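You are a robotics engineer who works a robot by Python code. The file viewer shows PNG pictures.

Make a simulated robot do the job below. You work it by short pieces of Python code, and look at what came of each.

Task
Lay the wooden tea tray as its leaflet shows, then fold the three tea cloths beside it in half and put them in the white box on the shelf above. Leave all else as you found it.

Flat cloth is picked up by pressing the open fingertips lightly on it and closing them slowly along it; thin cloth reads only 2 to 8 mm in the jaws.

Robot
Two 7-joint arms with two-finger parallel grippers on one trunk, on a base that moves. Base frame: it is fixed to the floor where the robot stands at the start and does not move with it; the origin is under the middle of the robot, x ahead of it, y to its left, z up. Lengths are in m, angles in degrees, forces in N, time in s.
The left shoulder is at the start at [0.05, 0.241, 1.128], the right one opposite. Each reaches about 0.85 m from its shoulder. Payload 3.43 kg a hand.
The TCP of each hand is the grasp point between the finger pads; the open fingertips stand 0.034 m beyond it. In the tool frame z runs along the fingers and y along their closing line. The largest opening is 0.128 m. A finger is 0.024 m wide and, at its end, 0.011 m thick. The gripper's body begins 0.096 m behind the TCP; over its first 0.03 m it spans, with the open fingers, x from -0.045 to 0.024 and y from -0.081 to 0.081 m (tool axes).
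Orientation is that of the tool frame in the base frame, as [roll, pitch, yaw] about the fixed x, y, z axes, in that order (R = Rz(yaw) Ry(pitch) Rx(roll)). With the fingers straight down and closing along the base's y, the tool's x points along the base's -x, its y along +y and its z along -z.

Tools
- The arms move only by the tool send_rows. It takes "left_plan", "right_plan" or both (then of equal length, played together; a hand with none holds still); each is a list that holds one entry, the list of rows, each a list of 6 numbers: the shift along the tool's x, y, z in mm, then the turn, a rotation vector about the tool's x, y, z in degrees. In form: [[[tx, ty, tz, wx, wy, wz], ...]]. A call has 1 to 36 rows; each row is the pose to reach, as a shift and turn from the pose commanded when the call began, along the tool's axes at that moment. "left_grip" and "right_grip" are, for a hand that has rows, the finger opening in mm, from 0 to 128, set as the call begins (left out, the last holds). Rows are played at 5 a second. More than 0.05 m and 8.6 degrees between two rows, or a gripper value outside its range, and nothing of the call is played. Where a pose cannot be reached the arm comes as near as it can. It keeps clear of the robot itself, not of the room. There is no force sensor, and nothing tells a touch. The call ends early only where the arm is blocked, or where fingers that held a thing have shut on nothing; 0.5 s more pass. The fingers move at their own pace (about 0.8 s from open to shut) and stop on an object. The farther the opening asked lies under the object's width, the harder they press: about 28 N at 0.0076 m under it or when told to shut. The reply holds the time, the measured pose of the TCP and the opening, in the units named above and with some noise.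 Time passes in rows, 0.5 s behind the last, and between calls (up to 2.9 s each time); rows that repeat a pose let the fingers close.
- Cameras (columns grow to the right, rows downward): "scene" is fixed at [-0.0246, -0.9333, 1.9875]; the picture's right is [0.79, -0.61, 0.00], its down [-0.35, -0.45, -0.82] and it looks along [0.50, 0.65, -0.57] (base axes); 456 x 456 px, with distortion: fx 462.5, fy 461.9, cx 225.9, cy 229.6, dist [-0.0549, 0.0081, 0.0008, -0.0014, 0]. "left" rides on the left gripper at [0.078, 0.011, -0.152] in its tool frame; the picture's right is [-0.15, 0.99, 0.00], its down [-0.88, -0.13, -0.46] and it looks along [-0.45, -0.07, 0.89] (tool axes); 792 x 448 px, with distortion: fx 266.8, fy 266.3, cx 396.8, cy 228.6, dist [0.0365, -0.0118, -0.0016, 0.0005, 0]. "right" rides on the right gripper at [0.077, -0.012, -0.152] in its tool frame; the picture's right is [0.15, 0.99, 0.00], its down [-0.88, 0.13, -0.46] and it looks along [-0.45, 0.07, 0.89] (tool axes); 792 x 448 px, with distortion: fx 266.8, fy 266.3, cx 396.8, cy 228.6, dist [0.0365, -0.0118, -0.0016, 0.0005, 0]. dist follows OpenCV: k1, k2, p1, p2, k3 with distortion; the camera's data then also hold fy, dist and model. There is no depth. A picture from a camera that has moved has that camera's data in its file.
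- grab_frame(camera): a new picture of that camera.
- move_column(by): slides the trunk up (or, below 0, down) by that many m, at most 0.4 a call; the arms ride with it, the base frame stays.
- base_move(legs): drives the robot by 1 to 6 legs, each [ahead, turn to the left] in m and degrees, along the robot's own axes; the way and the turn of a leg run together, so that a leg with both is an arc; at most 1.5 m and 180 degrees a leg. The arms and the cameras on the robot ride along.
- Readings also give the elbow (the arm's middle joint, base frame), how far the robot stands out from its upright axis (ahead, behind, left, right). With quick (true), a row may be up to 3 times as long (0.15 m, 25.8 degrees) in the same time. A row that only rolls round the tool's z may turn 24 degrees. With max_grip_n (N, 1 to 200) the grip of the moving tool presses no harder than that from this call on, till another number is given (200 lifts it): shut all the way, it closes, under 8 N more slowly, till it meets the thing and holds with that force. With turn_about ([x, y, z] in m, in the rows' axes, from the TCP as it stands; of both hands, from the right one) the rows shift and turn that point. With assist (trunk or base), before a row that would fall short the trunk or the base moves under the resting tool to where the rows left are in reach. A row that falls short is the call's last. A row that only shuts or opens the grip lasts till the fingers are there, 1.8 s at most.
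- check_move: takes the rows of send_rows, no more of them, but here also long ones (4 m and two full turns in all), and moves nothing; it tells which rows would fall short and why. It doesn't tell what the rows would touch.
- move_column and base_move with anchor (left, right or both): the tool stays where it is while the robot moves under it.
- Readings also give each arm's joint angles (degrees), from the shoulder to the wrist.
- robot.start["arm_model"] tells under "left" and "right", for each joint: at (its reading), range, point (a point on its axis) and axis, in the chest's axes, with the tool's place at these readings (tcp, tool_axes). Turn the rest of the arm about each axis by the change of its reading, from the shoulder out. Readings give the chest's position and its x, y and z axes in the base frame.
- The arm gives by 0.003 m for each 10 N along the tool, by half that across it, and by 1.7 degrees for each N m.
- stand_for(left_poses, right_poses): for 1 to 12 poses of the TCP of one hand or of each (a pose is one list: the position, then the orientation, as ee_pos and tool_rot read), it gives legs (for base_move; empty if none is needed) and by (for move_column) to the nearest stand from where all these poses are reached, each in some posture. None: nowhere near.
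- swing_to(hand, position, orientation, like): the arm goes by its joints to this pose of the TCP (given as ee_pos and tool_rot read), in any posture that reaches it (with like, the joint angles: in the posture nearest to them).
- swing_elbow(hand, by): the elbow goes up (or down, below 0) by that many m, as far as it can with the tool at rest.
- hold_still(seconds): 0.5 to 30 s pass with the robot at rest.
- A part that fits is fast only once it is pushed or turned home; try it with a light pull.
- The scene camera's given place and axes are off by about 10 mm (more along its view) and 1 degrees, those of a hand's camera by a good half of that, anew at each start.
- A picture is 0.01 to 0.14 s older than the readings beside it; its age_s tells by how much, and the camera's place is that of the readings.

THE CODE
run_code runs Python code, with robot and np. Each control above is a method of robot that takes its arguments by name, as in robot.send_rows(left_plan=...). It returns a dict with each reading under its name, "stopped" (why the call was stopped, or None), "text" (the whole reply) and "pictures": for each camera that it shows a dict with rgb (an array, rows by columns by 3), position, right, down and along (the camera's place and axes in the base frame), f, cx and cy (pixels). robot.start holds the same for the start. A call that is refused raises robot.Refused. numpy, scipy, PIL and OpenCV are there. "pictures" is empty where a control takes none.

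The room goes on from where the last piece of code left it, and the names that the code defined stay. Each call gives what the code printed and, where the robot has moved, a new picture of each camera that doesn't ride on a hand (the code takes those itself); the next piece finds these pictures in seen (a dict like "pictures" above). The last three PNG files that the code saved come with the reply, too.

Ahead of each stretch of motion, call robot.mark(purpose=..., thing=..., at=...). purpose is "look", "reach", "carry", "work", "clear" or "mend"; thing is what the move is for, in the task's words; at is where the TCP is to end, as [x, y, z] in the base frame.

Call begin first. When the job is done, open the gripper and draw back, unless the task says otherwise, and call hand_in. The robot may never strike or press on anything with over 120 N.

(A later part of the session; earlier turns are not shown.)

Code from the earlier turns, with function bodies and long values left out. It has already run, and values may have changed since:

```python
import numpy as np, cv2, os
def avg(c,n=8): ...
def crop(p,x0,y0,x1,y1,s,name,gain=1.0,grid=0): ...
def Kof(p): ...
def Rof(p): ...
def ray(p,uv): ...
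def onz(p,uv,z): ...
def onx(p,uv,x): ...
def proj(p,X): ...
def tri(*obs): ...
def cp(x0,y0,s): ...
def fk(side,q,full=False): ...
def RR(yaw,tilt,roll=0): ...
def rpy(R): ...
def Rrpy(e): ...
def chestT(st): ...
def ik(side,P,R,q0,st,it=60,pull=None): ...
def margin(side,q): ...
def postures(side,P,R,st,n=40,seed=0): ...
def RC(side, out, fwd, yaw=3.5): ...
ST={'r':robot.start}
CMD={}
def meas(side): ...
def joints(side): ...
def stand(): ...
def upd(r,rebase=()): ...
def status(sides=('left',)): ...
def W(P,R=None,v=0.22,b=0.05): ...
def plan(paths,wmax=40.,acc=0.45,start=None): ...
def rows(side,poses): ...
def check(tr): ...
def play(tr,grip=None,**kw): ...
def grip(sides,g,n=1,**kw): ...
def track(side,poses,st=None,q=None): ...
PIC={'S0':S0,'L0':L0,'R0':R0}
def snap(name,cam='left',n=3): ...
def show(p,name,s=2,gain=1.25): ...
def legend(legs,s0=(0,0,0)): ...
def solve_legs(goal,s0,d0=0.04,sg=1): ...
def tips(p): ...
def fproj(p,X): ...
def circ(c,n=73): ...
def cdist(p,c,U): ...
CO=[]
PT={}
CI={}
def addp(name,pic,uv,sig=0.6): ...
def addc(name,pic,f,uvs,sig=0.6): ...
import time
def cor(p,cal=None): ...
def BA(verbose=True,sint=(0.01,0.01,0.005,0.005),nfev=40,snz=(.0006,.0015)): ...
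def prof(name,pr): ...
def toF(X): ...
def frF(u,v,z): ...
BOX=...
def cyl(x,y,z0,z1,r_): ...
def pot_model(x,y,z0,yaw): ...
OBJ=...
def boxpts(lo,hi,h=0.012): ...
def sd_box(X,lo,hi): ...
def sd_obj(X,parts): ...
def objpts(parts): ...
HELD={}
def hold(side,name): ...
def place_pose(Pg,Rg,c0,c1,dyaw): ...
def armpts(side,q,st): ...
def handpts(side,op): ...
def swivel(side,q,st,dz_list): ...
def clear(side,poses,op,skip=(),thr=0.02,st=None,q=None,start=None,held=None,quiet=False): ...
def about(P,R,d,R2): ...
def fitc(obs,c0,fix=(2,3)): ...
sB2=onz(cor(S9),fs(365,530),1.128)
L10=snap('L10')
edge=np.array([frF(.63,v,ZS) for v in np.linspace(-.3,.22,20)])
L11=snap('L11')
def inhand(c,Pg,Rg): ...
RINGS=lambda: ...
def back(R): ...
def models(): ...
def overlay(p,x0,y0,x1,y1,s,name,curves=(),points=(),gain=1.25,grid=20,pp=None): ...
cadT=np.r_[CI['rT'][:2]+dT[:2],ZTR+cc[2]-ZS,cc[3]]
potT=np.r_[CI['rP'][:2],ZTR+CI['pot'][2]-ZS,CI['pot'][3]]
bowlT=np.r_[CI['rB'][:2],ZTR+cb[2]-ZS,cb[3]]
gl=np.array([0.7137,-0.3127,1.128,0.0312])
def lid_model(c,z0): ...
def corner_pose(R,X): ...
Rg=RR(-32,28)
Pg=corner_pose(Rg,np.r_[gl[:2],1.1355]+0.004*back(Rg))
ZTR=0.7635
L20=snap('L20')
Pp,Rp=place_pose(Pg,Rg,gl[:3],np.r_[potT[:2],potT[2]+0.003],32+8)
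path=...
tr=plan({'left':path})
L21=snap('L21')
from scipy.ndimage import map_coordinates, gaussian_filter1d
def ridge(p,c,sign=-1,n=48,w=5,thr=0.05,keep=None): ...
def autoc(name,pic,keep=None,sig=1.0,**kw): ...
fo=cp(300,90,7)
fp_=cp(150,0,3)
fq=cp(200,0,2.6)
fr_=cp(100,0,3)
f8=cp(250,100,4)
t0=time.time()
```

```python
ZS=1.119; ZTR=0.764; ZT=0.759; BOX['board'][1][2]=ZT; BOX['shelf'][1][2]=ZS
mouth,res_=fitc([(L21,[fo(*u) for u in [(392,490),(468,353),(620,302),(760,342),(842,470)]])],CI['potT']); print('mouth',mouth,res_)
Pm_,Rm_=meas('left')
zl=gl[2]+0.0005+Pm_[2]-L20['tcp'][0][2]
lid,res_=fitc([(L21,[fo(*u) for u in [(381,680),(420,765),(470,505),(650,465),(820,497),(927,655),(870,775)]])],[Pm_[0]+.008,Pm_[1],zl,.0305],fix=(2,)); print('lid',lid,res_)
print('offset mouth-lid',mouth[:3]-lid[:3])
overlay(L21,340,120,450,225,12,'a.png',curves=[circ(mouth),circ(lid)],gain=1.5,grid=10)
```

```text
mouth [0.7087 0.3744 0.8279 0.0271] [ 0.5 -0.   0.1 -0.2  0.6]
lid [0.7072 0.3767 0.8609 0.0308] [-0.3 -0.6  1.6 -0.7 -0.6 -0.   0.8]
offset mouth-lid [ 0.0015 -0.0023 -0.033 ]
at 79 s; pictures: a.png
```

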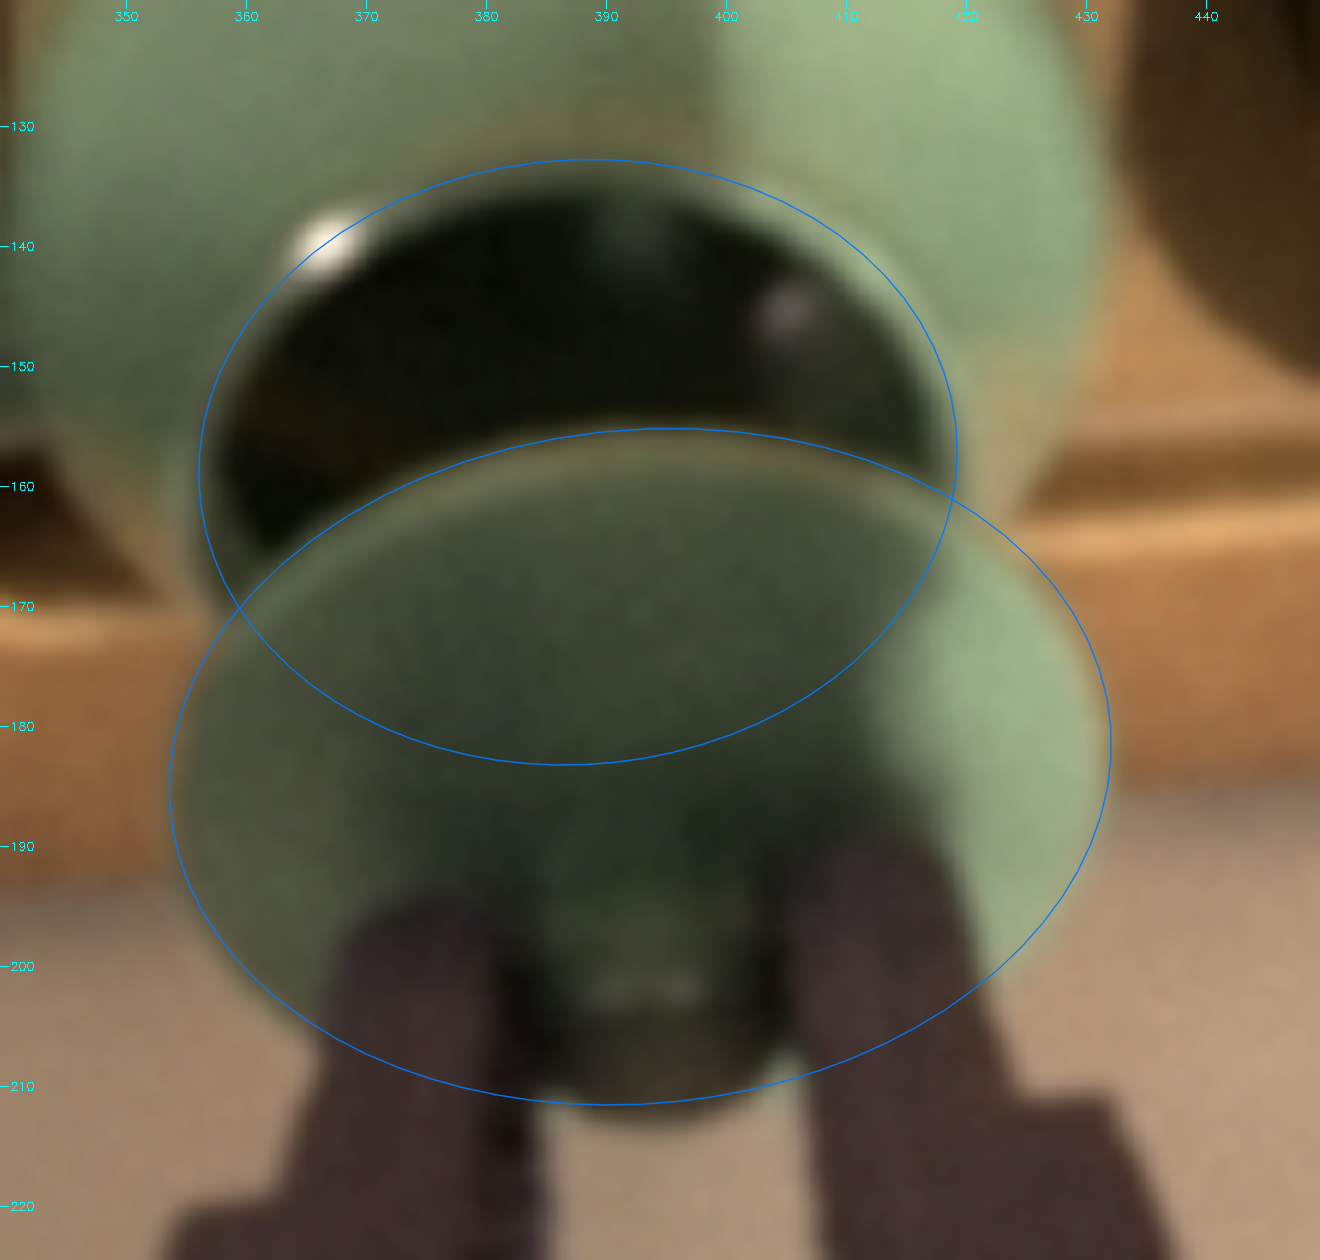

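```python
P0=CMD['left'][0]; Pp=P0+[0.001,-0.002,-0.030]
play(plan({'left':[W(Pp+[0,0,0.018],Rp,v=0.05,b=0.005),W(Pp,Rp,v=0.025)]})); status()
L22=snap('L22'); lid2=lid.copy(); lid2[:3]+=meas('left')[0]-Pm_
overlay(L22,320,100,470,230,9,'a.png',curves=[circ(lid2)],gain=1.5,grid=10)
crop(snap('S22','scene',6),140,225,200,285,16,'b.png',1.3,10)
```

```text
t 80.1 stopped None stand [ 0.1998 -0.1515  1.7479  1.2229]
  left [0.7005 0.3722 0.8741] err mm [ 0.2 -0.  -0.1] deg [0.1 0.2 0. ] open 0.0168 q [90.9, 76.4, -117.1, 89.8, 75.7, -38.3, 29.0] elbow [0.324, 0.391, 1.215]
at 80 s; pictures: scene, a.png, b.png
```

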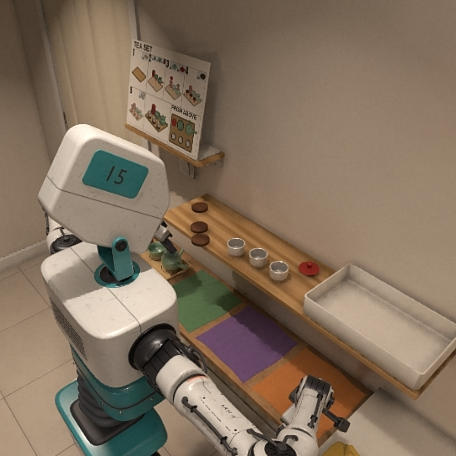

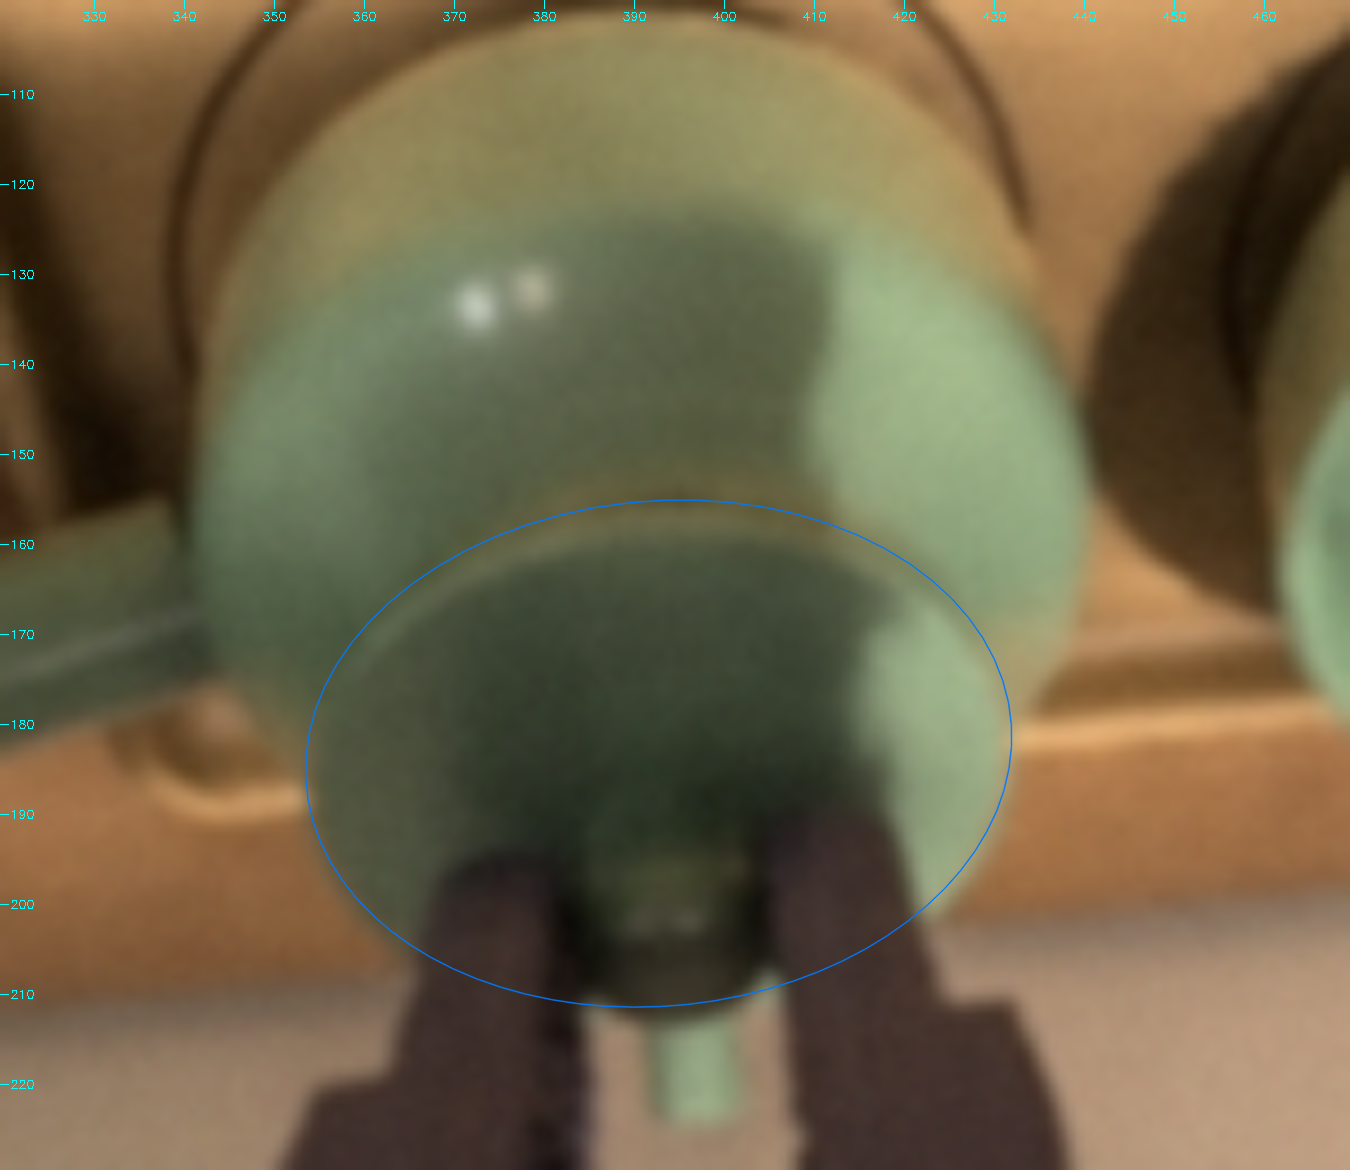

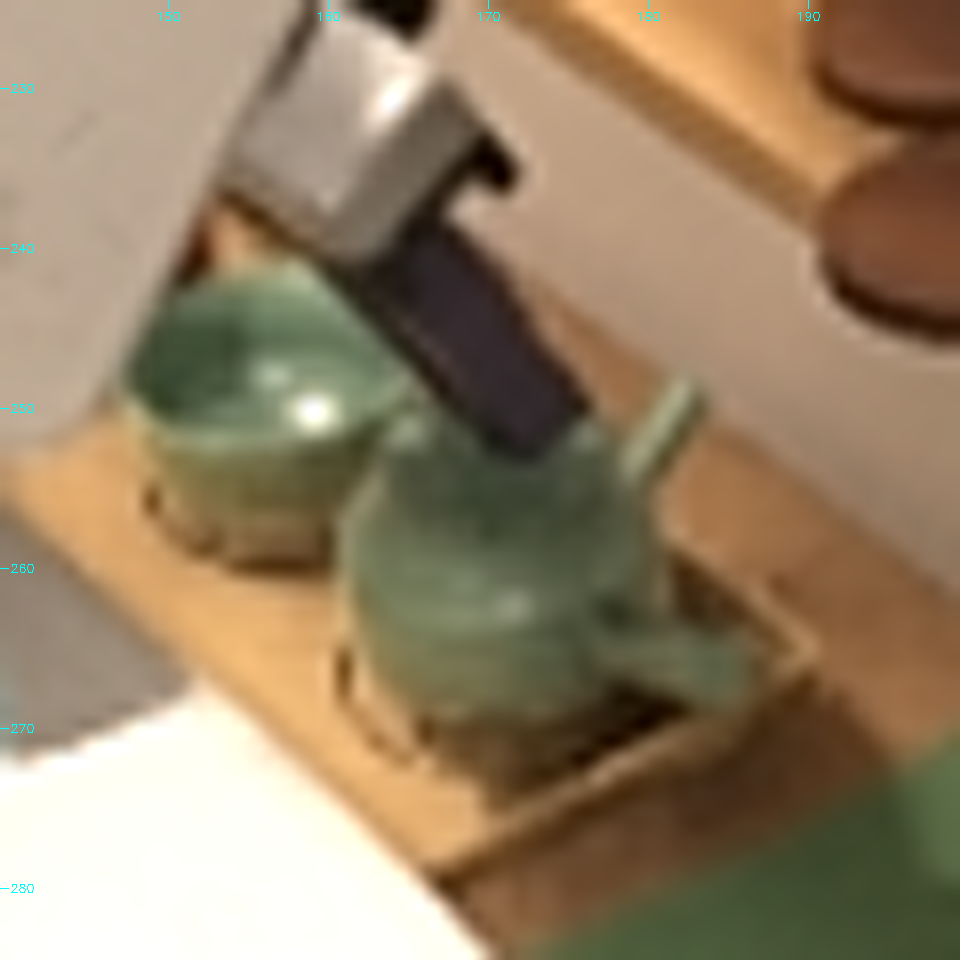

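```python
robot.mark(purpose='clear',thing='teapot lid',at=Pp.tolist())
grip(['left'],36); status(); HELD.pop('left')
L23=snap('L23'); overlay(L23,320,100,470,230,9,'a.png',curves=[circ(lid2)],gain=1.5,grid=10)
OBJ['glid']=lid_model(np.r_[mouth[:2],0,.031],0.821)
cadT=CI['cadT'].copy(); OBJ['caddy']=[cyl(*cadT[:2],ZTR,cadT[2],.0278)]
rl=np.array([0.7953,-0.2659,1.1283,0.0302])
Rg=RR(-28,30); Pg=corner_pose(Rg,np.r_[rl[:2],1.1357]+0.004*back(Rg)); Ppre=Pg-0.035*Rg[:,2]+[0,0,0.015]
P0,R0_=CMD['left']
path=[W(P0+0.012*back(R0_)+[0,0,0.045],v=0.1,b=0.02),W(frF(0.62,0.36,1.0),RR(10,30),b=0.08),W(frF(0.60,0.34,1.24),RR(10,30),b=0.1),W(frF(0.67,-0.15,1.27),RR(-20,30),b=0.1),W(Ppre,Rg)]
tr=plan({'left':path}); tk=clear('left',tr['left'],0.036,thr=0.025); _=check(tr)
tr2=plan({'left':[W(Pg,Rg,v=0.06)]},start={'left':(Ppre,Rg)}); _=clear('left',tr2['left'],0.036,start=(Ppre,Rg),q=tk[-1][0])
```

```text
t 80.9 stopped None stand [ 0.1998 -0.1515  1.7479  1.2229]
  left [0.7006 0.3722 0.8741] err mm [ 0.3 -0.  -0.1] deg [0.1 0.2 0. ] open 0.0359 q [90.9, 76.4, -117.1, 89.8, 75.7, -38.3, 28.9] elbow [0.324, 0.391, 1.215]
left 27 rows; ik err 0.0001 margins [ 48.  19.  30.  29.  65.  11. 117.] q end [112.  -4. -85.  59.  90. -80.  37.] elbow [0.53 0.06 1.34]
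   near: finger-glid 8mm@0.5, finger-pot 13mm@0.5, body-shelf 37mm@3.5, wrist6-shelf 49mm@1.5
check: every row is in reach
left 5 rows; ik err 0.0000 margins [ 58.  18.  60.  57.  74.  35. 135.] q end [108.  -5. -87.  59.  87. -76.  37.] elbow [0.54 0.05 1.32]
   near: finger-rlid 5mm@5, finger-shelf 17mm@5, body-wall 39mm@5
at 81 s; pictures: scene, a.png
```

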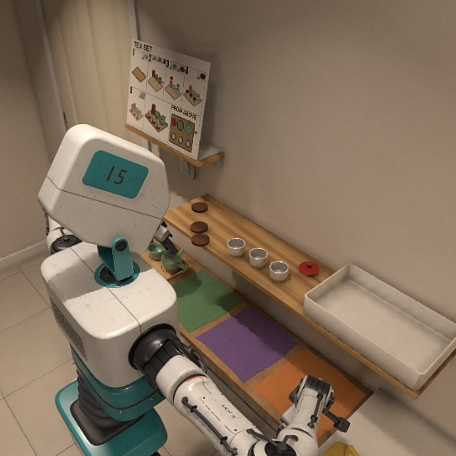

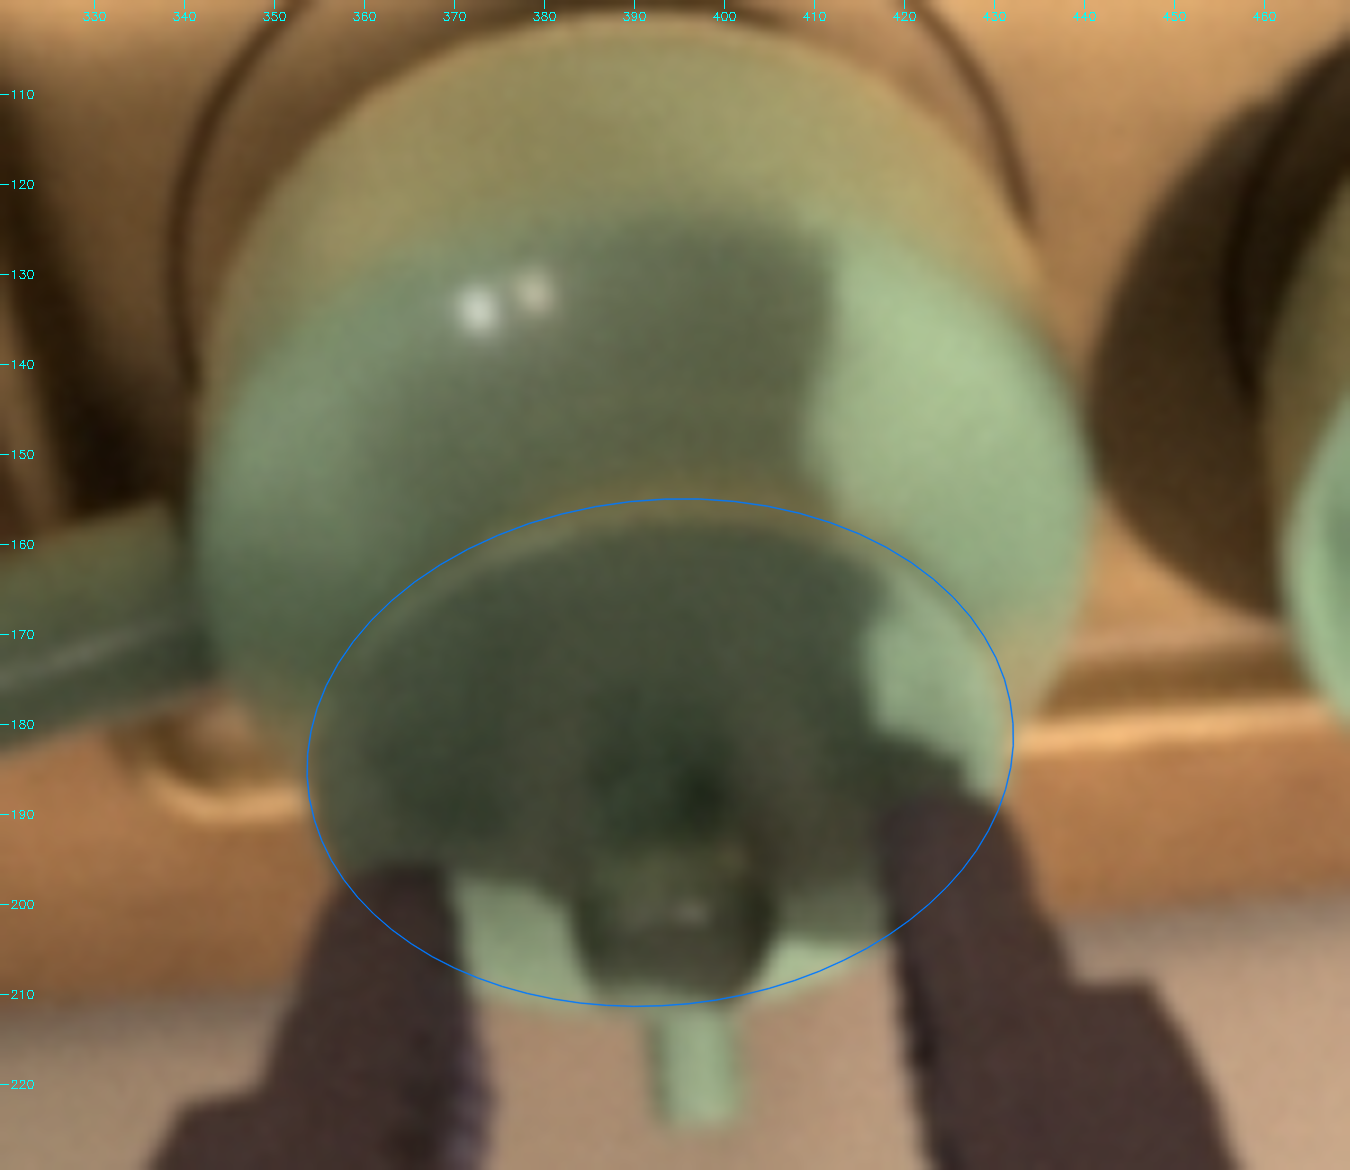

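```python
path[1]=W(frF(0.62,0.38,1.0),RR(10,30),b=0.08); path[2]=W(frF(0.60,0.35,1.24),RR(10,30),b=0.1)
tr=plan({'left':path})
robot.mark(purpose='reach',thing='tea caddy lid',at=Pg.tolist())
play(tr); status()
L24=snap('L24'); overlay(L24,320,100,480,240,8,'a.png',curves=[circ(rl),circ([*rl[:2],1.1474,.0075])],gain=1.4,grid=10)
overlay(snap('S24','scene',6),135,180,255,290,9,'b.png',curves=[circ([*sB2,.0286])],gain=1.3)
```

```text
t 86.9 stopped None stand [ 0.1999 -0.1516  1.7536  1.2231]
  left [ 0.7707 -0.2523  1.2166] err mm [0.2 0.4 0.1] deg [-0.1  0.4 -0. ] open 0.0359 q [111.9, -4.3, -83.8, 59.0, 89.6, -80.5, 36.1] elbow [0.528, 0.057, 1.34]
at 87 s; pictures: scene, a.png, b.png
```

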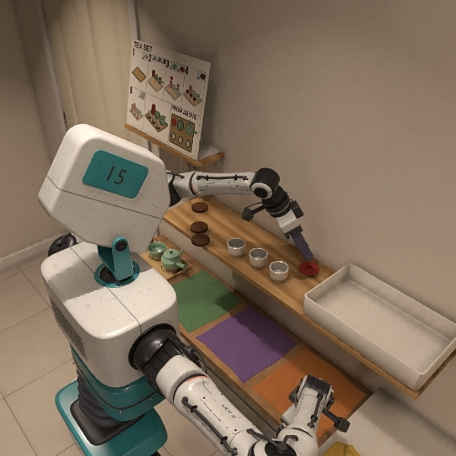

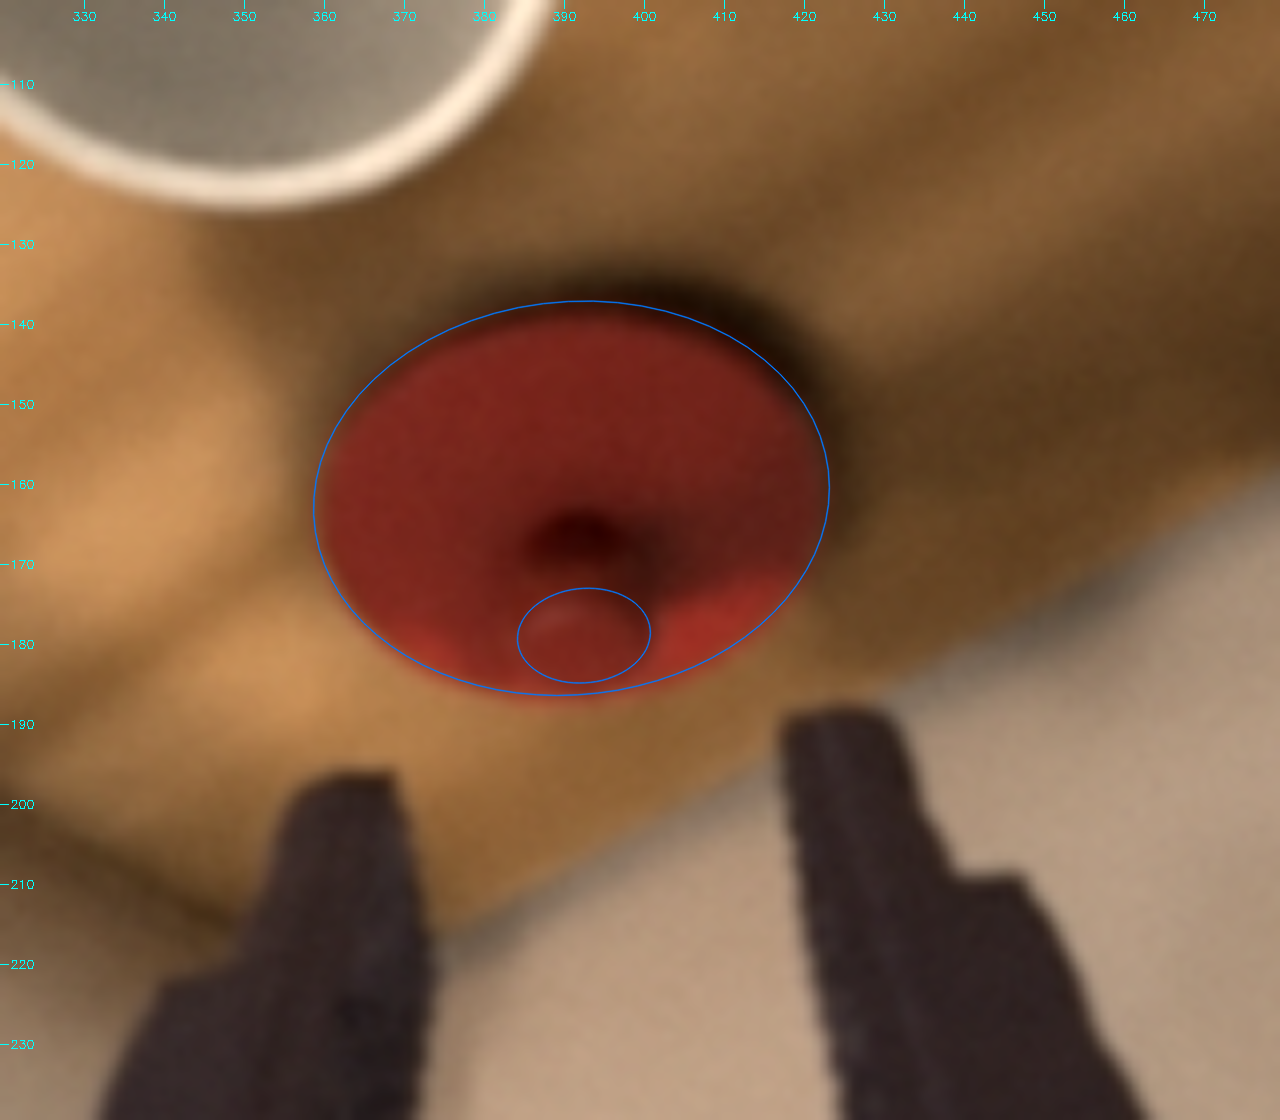

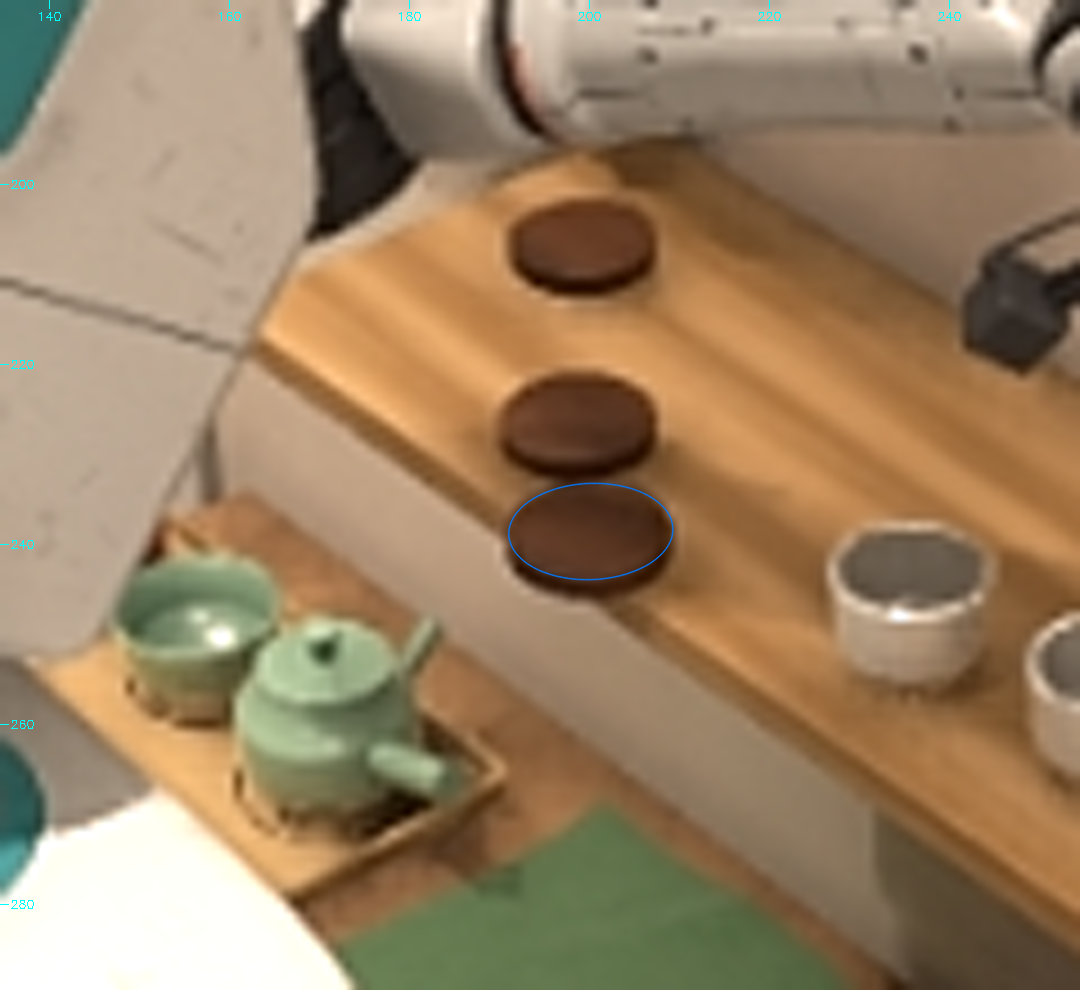

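```python
d_=-0.001*back(Rg)+[0,0,.0004]; Pg=Pg+d_; rl[:3]+=d_
play(plan({'left':[W(Pg,Rg,v=0.055)]})); status()
grip(['left'],0,max_grip_n=14); status()
L25=snap('L25'); overlay(L25,320,130,480,250,8,'a.png',curves=[circ(rl)],gain=1.7,grid=10)
_=hold('left','rlid')
Pp,Rp=place_pose(Pg,Rg,rl[:3],np.r_[cadT[:2],cadT[2]+0.003],28+35)
path=[W(Pg+[-0.005,0,0.075],v=0.15,b=0.03),W(frF(0.66,-0.05,1.26),RR(-10,30),b=0.1),W(frF(0.61,0.40,1.23),RR(22,30),b=0.12),W(frF(0.67,0.5,1.0),Rp,b=0.08),W(Pp+[0,0,0.03],Rp,v=0.15)]
tr=plan({'left':path}); tk=clear('left',tr['left'],0.016,thr=0.025); _=check(tr)
if 0.012<ST['r']['left_opening']<0.02:
    robot.mark(purpose='carry',thing='tea caddy lid',at=Pp.tolist())
    play(tr); status()
    L26=snap('L26'); overlay(L26,335,110,455,225,11,'b.png',curves=[circ(cadT),inhand(rl,Pg,Rg)],gain=1.5,grid=10)
    overlay(L26,0,0,600,260,2.6,'c.png',curves=RINGS(),gain=1.2)
```

```text
t 88.3 stopped None stand [ 0.1999 -0.1515  1.7479  1.2224]
  left [ 0.7871 -0.2605  1.1718] err mm [0.3 0.9 0.3] deg [-0.1  0.3  0.1] open 0.0359 q [108.3, -5.6, -87.6, 57.9, 88.1, -75.5, 36.3] elbow [0.535, 0.05, 1.319]
t 89.9 stopped None stand [ 0.1998 -0.1515  1.7479  1.2224]
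  left [ 0.787  -0.2605  1.172 ] err mm [0.2 0.9 0.5] deg [-0.2  0.2  0.1] open 0.0167 q [108.3, -5.5, -87.6, 58.0, 88.0, -75.5, 36.3] elbow [0.535, 0.05, 1.319]
left 30 rows; ik err 0.0001 margins [ 46.  15.  33.  29.  67.  11. 114.] q end [  92.   77. -114.   67.   84.  -43.   30.] elbow [0.32 0.39 1.22]
   near: held-shelf 3mm@0.5, finger-shelf 21mm@0.5, held-caddy 22mm@30, body-wall 39mm@0.5
check: every row is in reach
t 96.4 stopped None stand [ 0.1998 -0.1515  1.7536  1.2228]
  left [0.6869 0.5454 0.9117] err mm [-0.1  0.2  0. ] deg [-0.1  0.  -0.1] open 0.0167 q [90.2, 77.2, -112.0, 66.8, 83.9, -42.8, 29.7] elbow [0.32, 0.392, 1.216]
at 96 s; pictures: scene, a.png, b.png, c.png
```

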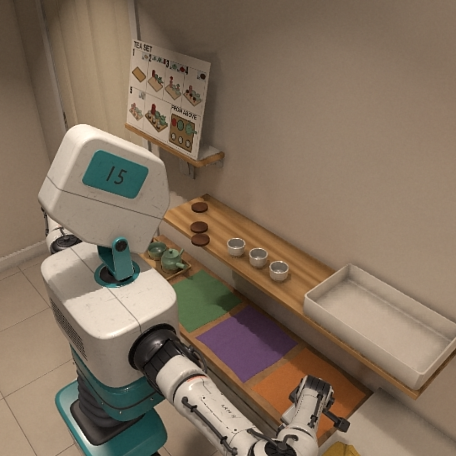

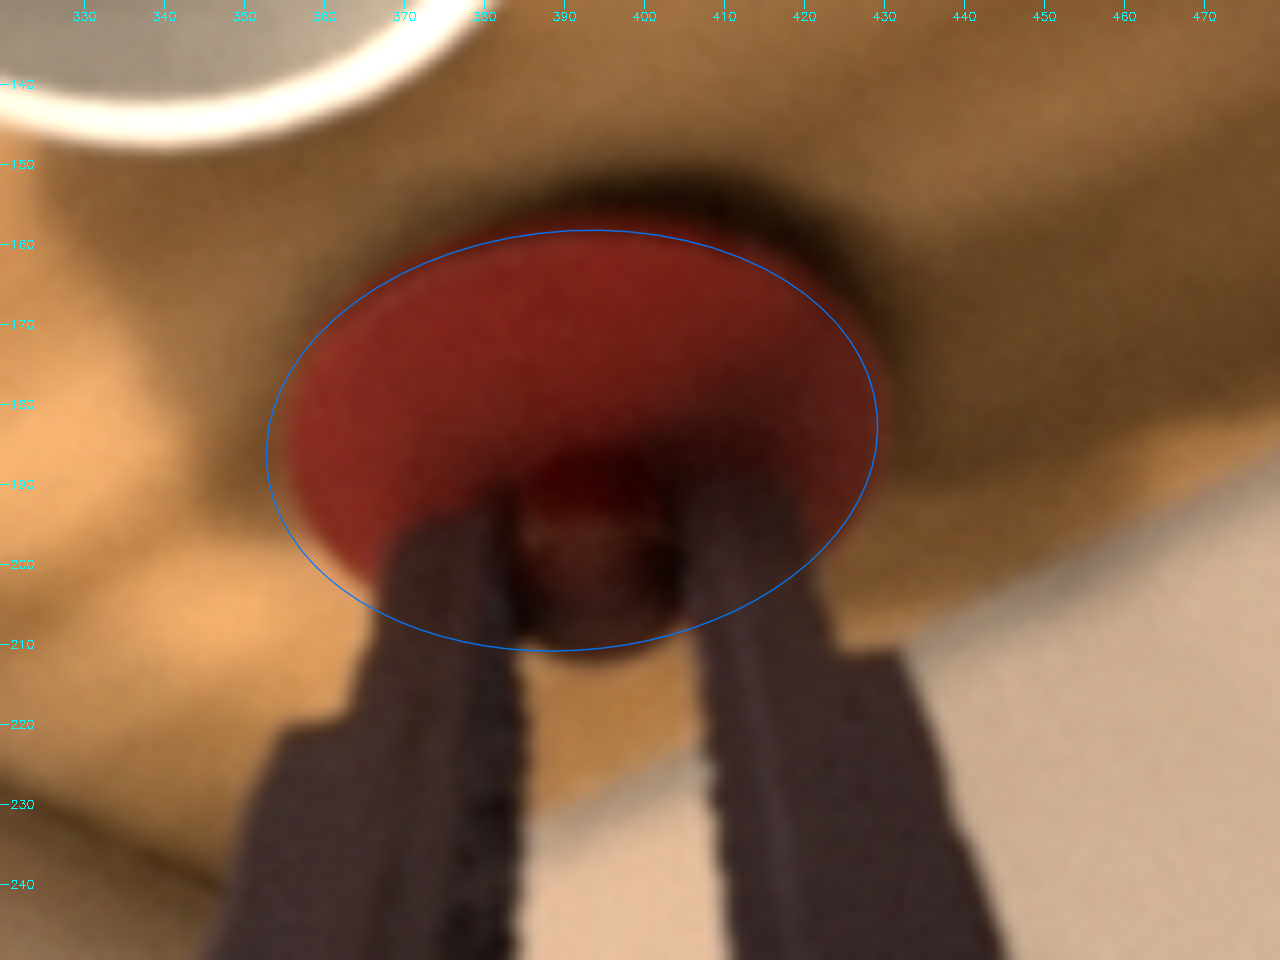

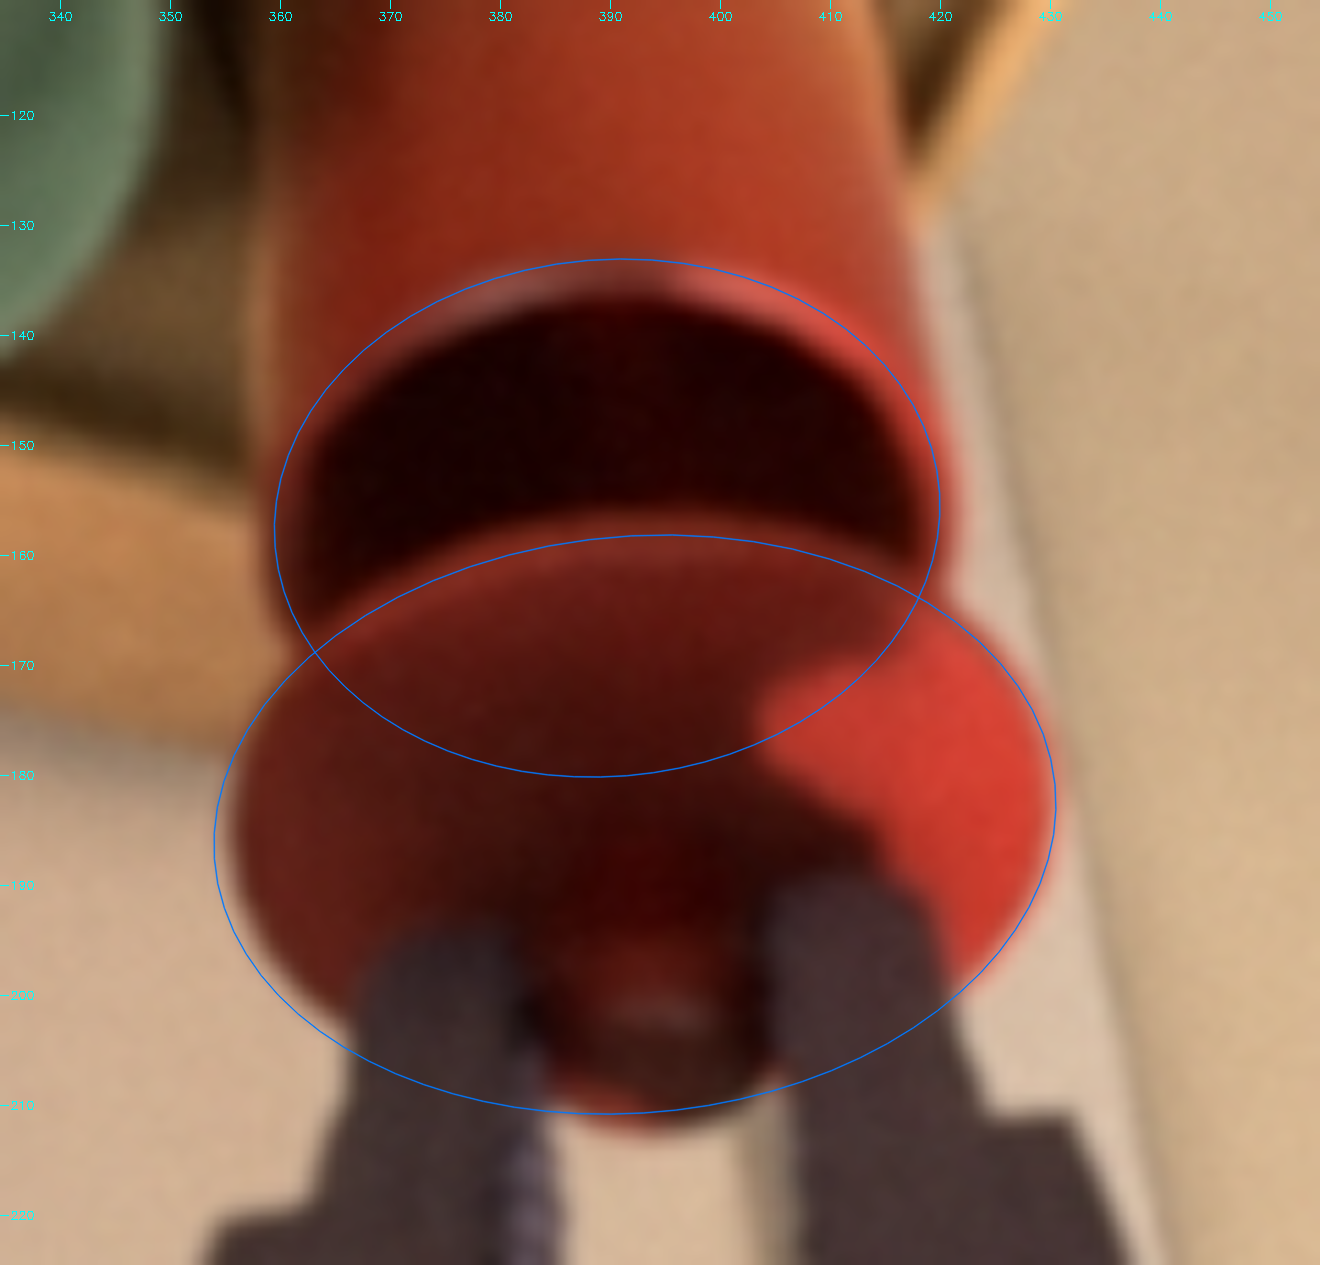

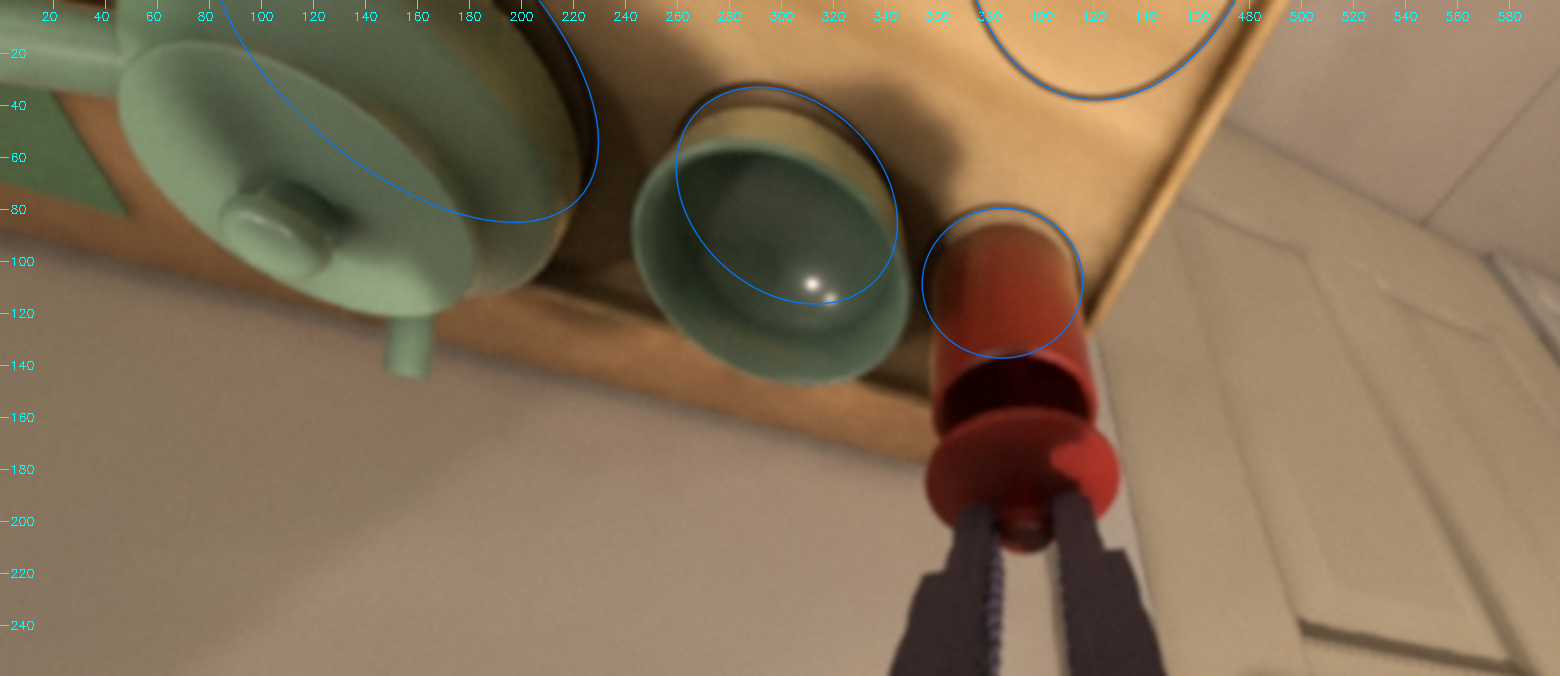

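```python
P0=CMD['left'][0]; Pp=P0-0.0005*Rp[:,1]-0.0008*back(Rp)+[0,0,-0.0308]
play(plan({'left':[W(Pp+[0,0,0.018],Rp,v=0.05,b=0.005),W(Pp,Rp,v=0.025)]})); status()
L27=snap('L27'); overlay(L27,335,95,455,225,8,'a.png',curves=[inhand(rl,Pg,Rg)]+RINGS(),gain=1.5,grid=10)
```

```text
t 97.9 stopped None stand [ 0.1999 -0.1515  1.7479  1.2228]
  left [0.6878 0.5457 0.8805] err mm [-0.1  0.4 -0.4] deg [-0.1  0.  -0.1] open 0.0167 q [85.3, 74.8, -112.5, 63.7, 85.9, -37.9, 29.7] elbow [0.331, 0.388, 1.207]
at 98 s; pictures: scene, a.png
```

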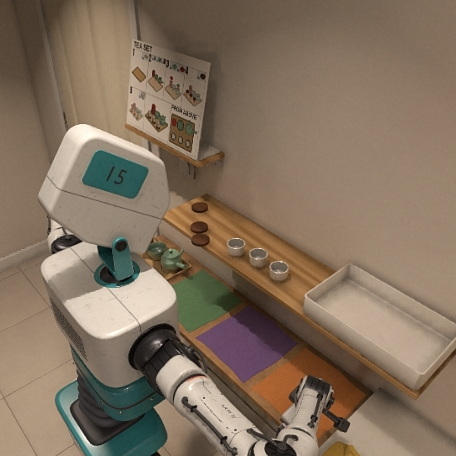

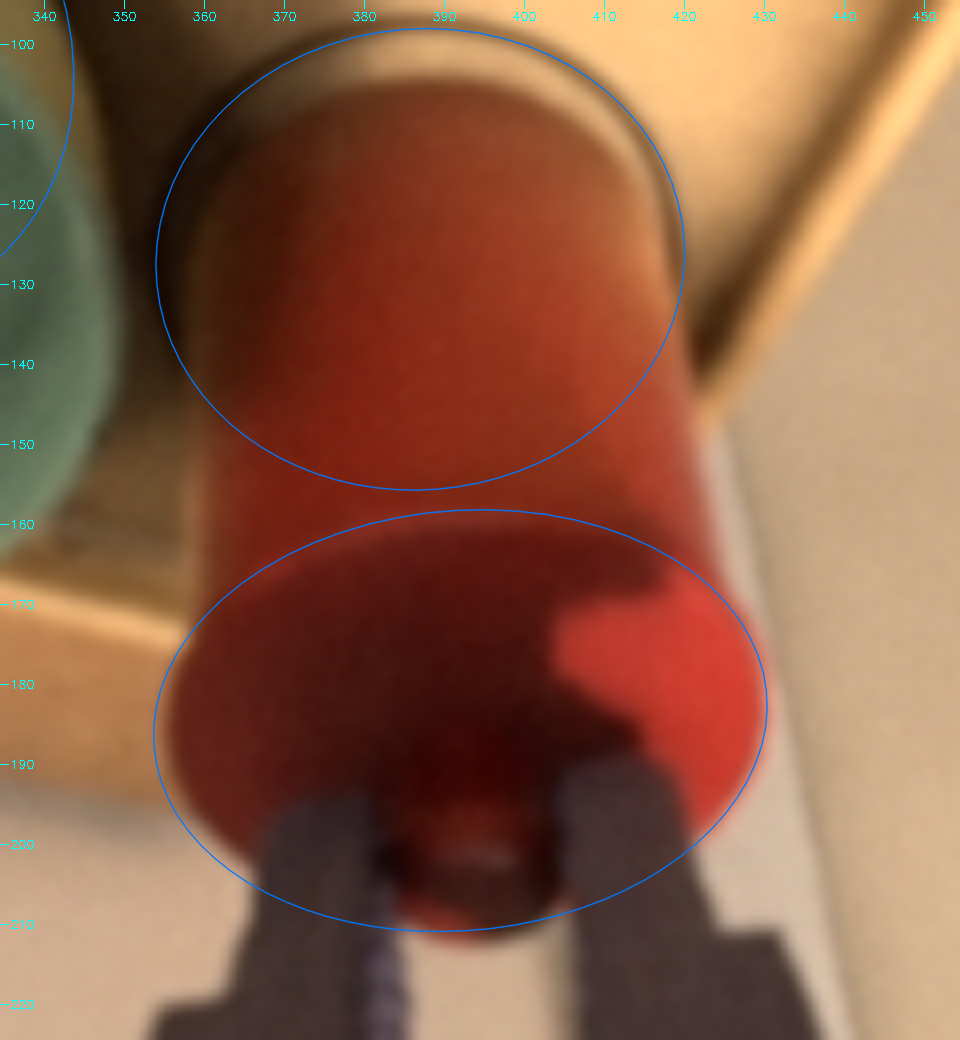

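```python
robot.mark(purpose='clear',thing='tea caddy lid',at=Pp.tolist())
grip(['left'],76); status(); HELD.pop('left')
L28=snap('L28'); overlay(L28,335,95,455,225,8,'a.png',curves=[inhand(rl,Pg,Rg)]+RINGS(),gain=1.5,grid=10)
OBJ['rlid']=lid_model(np.r_[cadT[:2],0,.030],0.829)
f10=cp(150,0,2.8); f11=cp(200,40,3.4)
sBc,res_=fitc([(L10,[f10(*u) for u in [(800,355),(870,414),(960,375),(1000,300),(925,238),(835,280)]]),(L11,[f11(*u) for u in [(843,325),(945,412),(1080,360),(1161,230),(1055,140),(920,195)]])],[*sB2,.0286],fix=()); print(sBc,res_,toF(sBc[:3]))
for k in('sA','sC'): OBJ[k]=[cyl(*CI[k][:2],ZS,1.1287,.029)]
OBJ['sB']=[cyl(*sBc[:2],ZS,1.1287,.029)]
for k in('cup1','cup2','cup3'): OBJ[k]=[cyl(*CI[k][:2],ZS,1.160,.0275)]
Rg=RR(-4,25); Pg=corner_pose(Rg,np.r_[sBc[:2],ZS+0.002]+0.004*back(Rg)); Ppre=Pg-0.035*Rg[:,2]+[0,0,0.012]
P0,R0_=CMD['left']
path=[W(P0+0.012*back(R0_)+[0,0,0.045],v=0.1,b=0.02),W(frF(0.64,0.46,1.03),RR(25,30),b=0.08),W(frF(0.60,0.34,1.23),RR(12,30),b=0.1),W(frF(0.60,0.08,1.235),RR(0,27),b=0.06),W(Ppre,Rg,v=0.15)]
tr=plan({'left':path}); tk=clear('left',tr['left'],0.076,thr=0.03); _=check(tr)
tr2=plan({'left':[W(Pg,Rg,v=0.05)]},start={'left':(Ppre,Rg)}); _=clear('left',tr2['left'],0.076,start=(Ppre,Rg),q=tk[-1][0])
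```

```text
t 98.9 stopped None stand [ 0.1998 -0.1515  1.7479  1.2228]
  left [0.6876 0.5458 0.8805] err mm [-0.3  0.5 -0.4] deg [-0.1  0.  -0.1] open 0.0762 q [85.2, 74.8, -112.5, 63.7, 85.9, -37.9, 29.7] elbow [0.331, 0.388, 1.207]
[0.6321 0.045  1.1287 0.0287] [ 0.2  0.3 -0.4  0.2  0.1 -0.2 -0.2  0.4 -0.3 -0.1  0.3 -0.3] [0.6336 0.0052 1.1287]
left 21 rows; ik err 0.0001 margins [ 49.  47.  35.  22.  64.  10. 106.] q end [117.  51. -79. 122.  98. -97.  66.] elbow [0.42 0.32 1.32]
   near: finger-rlid 13mm@0.5, finger-caddy 17mm@0.5
check: every row is in reach
left 6 rows; ik err 0.0000 margins [ 54.  74.  64.  20.  66.  18. 105.] q end [111.  52. -83. 124.  91. -93.  67.] elbow [0.43 0.33 1.3 ]
   near: finger-sA -1mm@6, finger-shelf 2mm@6, finger-sB 9mm@5.5
at 99 s; pictures: scene, a.png
```

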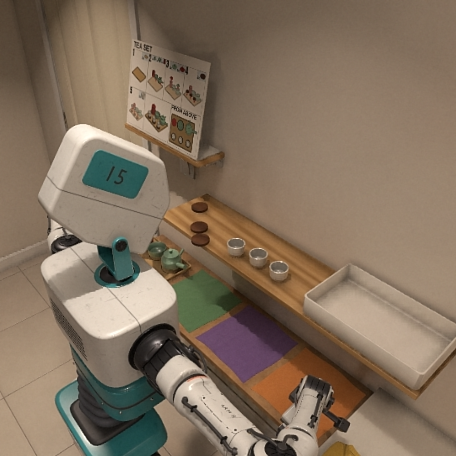

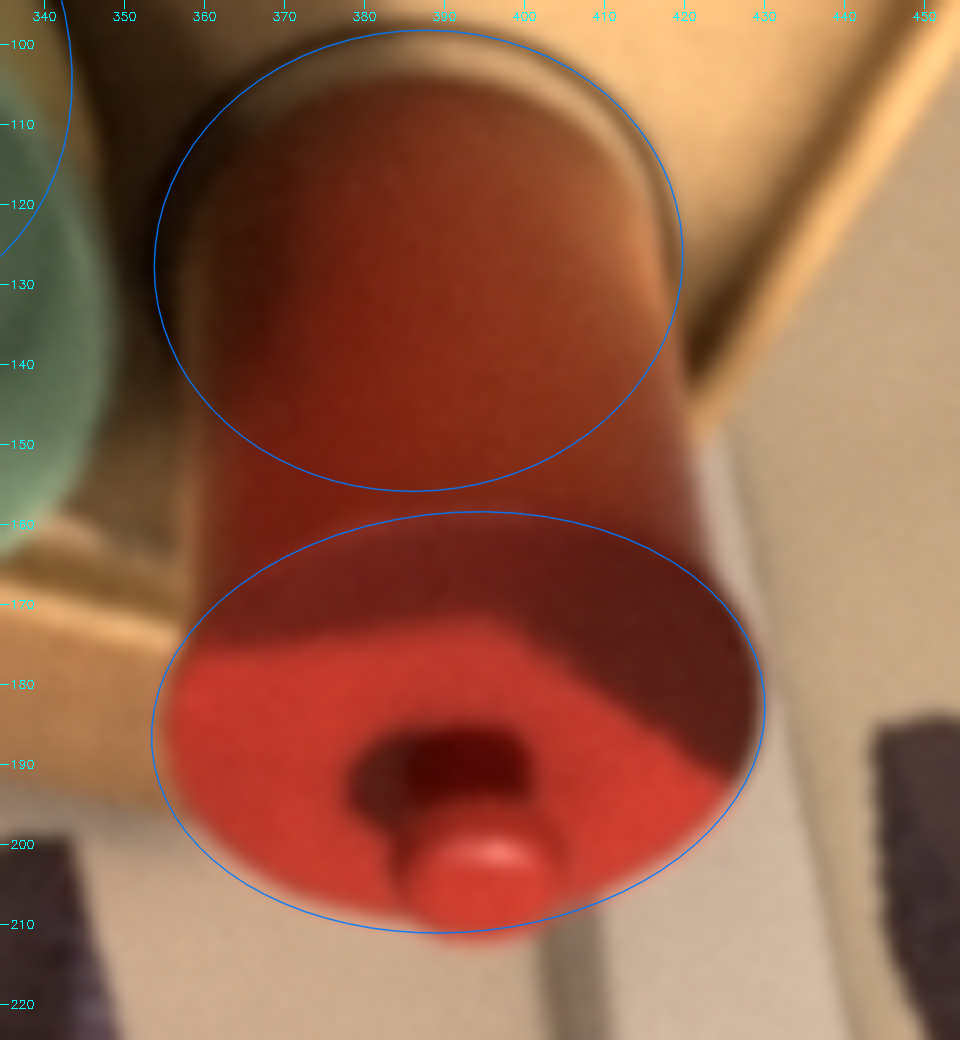

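```python
Rg=RR(22,26); Pg=corner_pose(Rg,np.r_[sBc[:2],ZS+0.002]+0.004*back(Rg)); Ppre=Pg-0.035*Rg[:,2]+[0,0,0.012]
path=[W(P0+0.012*back(R0_)+[0,0,0.045],v=0.1,b=0.02),W(frF(0.64,0.46,1.03),RR(25,30),b=0.08),W(frF(0.60,0.34,1.225),RR(22,30),b=0.1),W(frF(0.60,0.06,1.225),RR(22,27),b=0.05),W(Ppre,Rg,v=0.15)]
tr=plan({'left':path}); tk=clear('left',tr['left'],0.076,thr=0.03); _=check(tr)
tr2=plan({'left':[W(Pg,Rg,v=0.05)]},start={'left':(Ppre,Rg)}); _=clear('left',tr2['left'],0.076,start=(Ppre,Rg),q=tk[-1][0])
robot.mark(purpose='reach',thing='saucer',at=Pg.tolist())
play(tr); status()
L29=snap('L29'); overlay(L29,290,90,530,240,6,'a.png',curves=[circ(sBc),circ([*sBc[:2],ZS,.0287]),circ(CI['sA']),edge],gain=1.4,grid=10)
```

```text
left 21 rows; ik err 0.0001 margins [49. 48. 35. 21. 67.  5. 75.] q end [ 117.   40.  -81.  119.   95. -107.   97.] elbow [0.46 0.28 1.34]
   near: finger-rlid 13mm@0.5, finger-caddy 17mm@0.5
check: every row is in reach
left 6 rows; ik err 0.0000 margins [53. 63. 64. 23. 69.  8. 75.] q end [ 111.   42.  -83.  121.   89. -104.   97.] elbow [0.46 0.29 1.31]
   near: finger-shelf 2mm@6, finger-sB 9mm@5.5, finger-sA 10mm@6
t 103.5 stopped None stand [ 0.1998 -0.1515  1.7536  1.2235]
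  left [0.61   0.0366 1.2   ] err mm [-0.3  0.4 -0.3] deg [ 0.1 -0.1  0.1] open 0.0762 q [125.5, 40.8, -90.5, 119.1, 98.6, -100.5, 96.7] elbow [0.438, 0.285, 1.367]
at 103 s; pictures: scene, a.png
```

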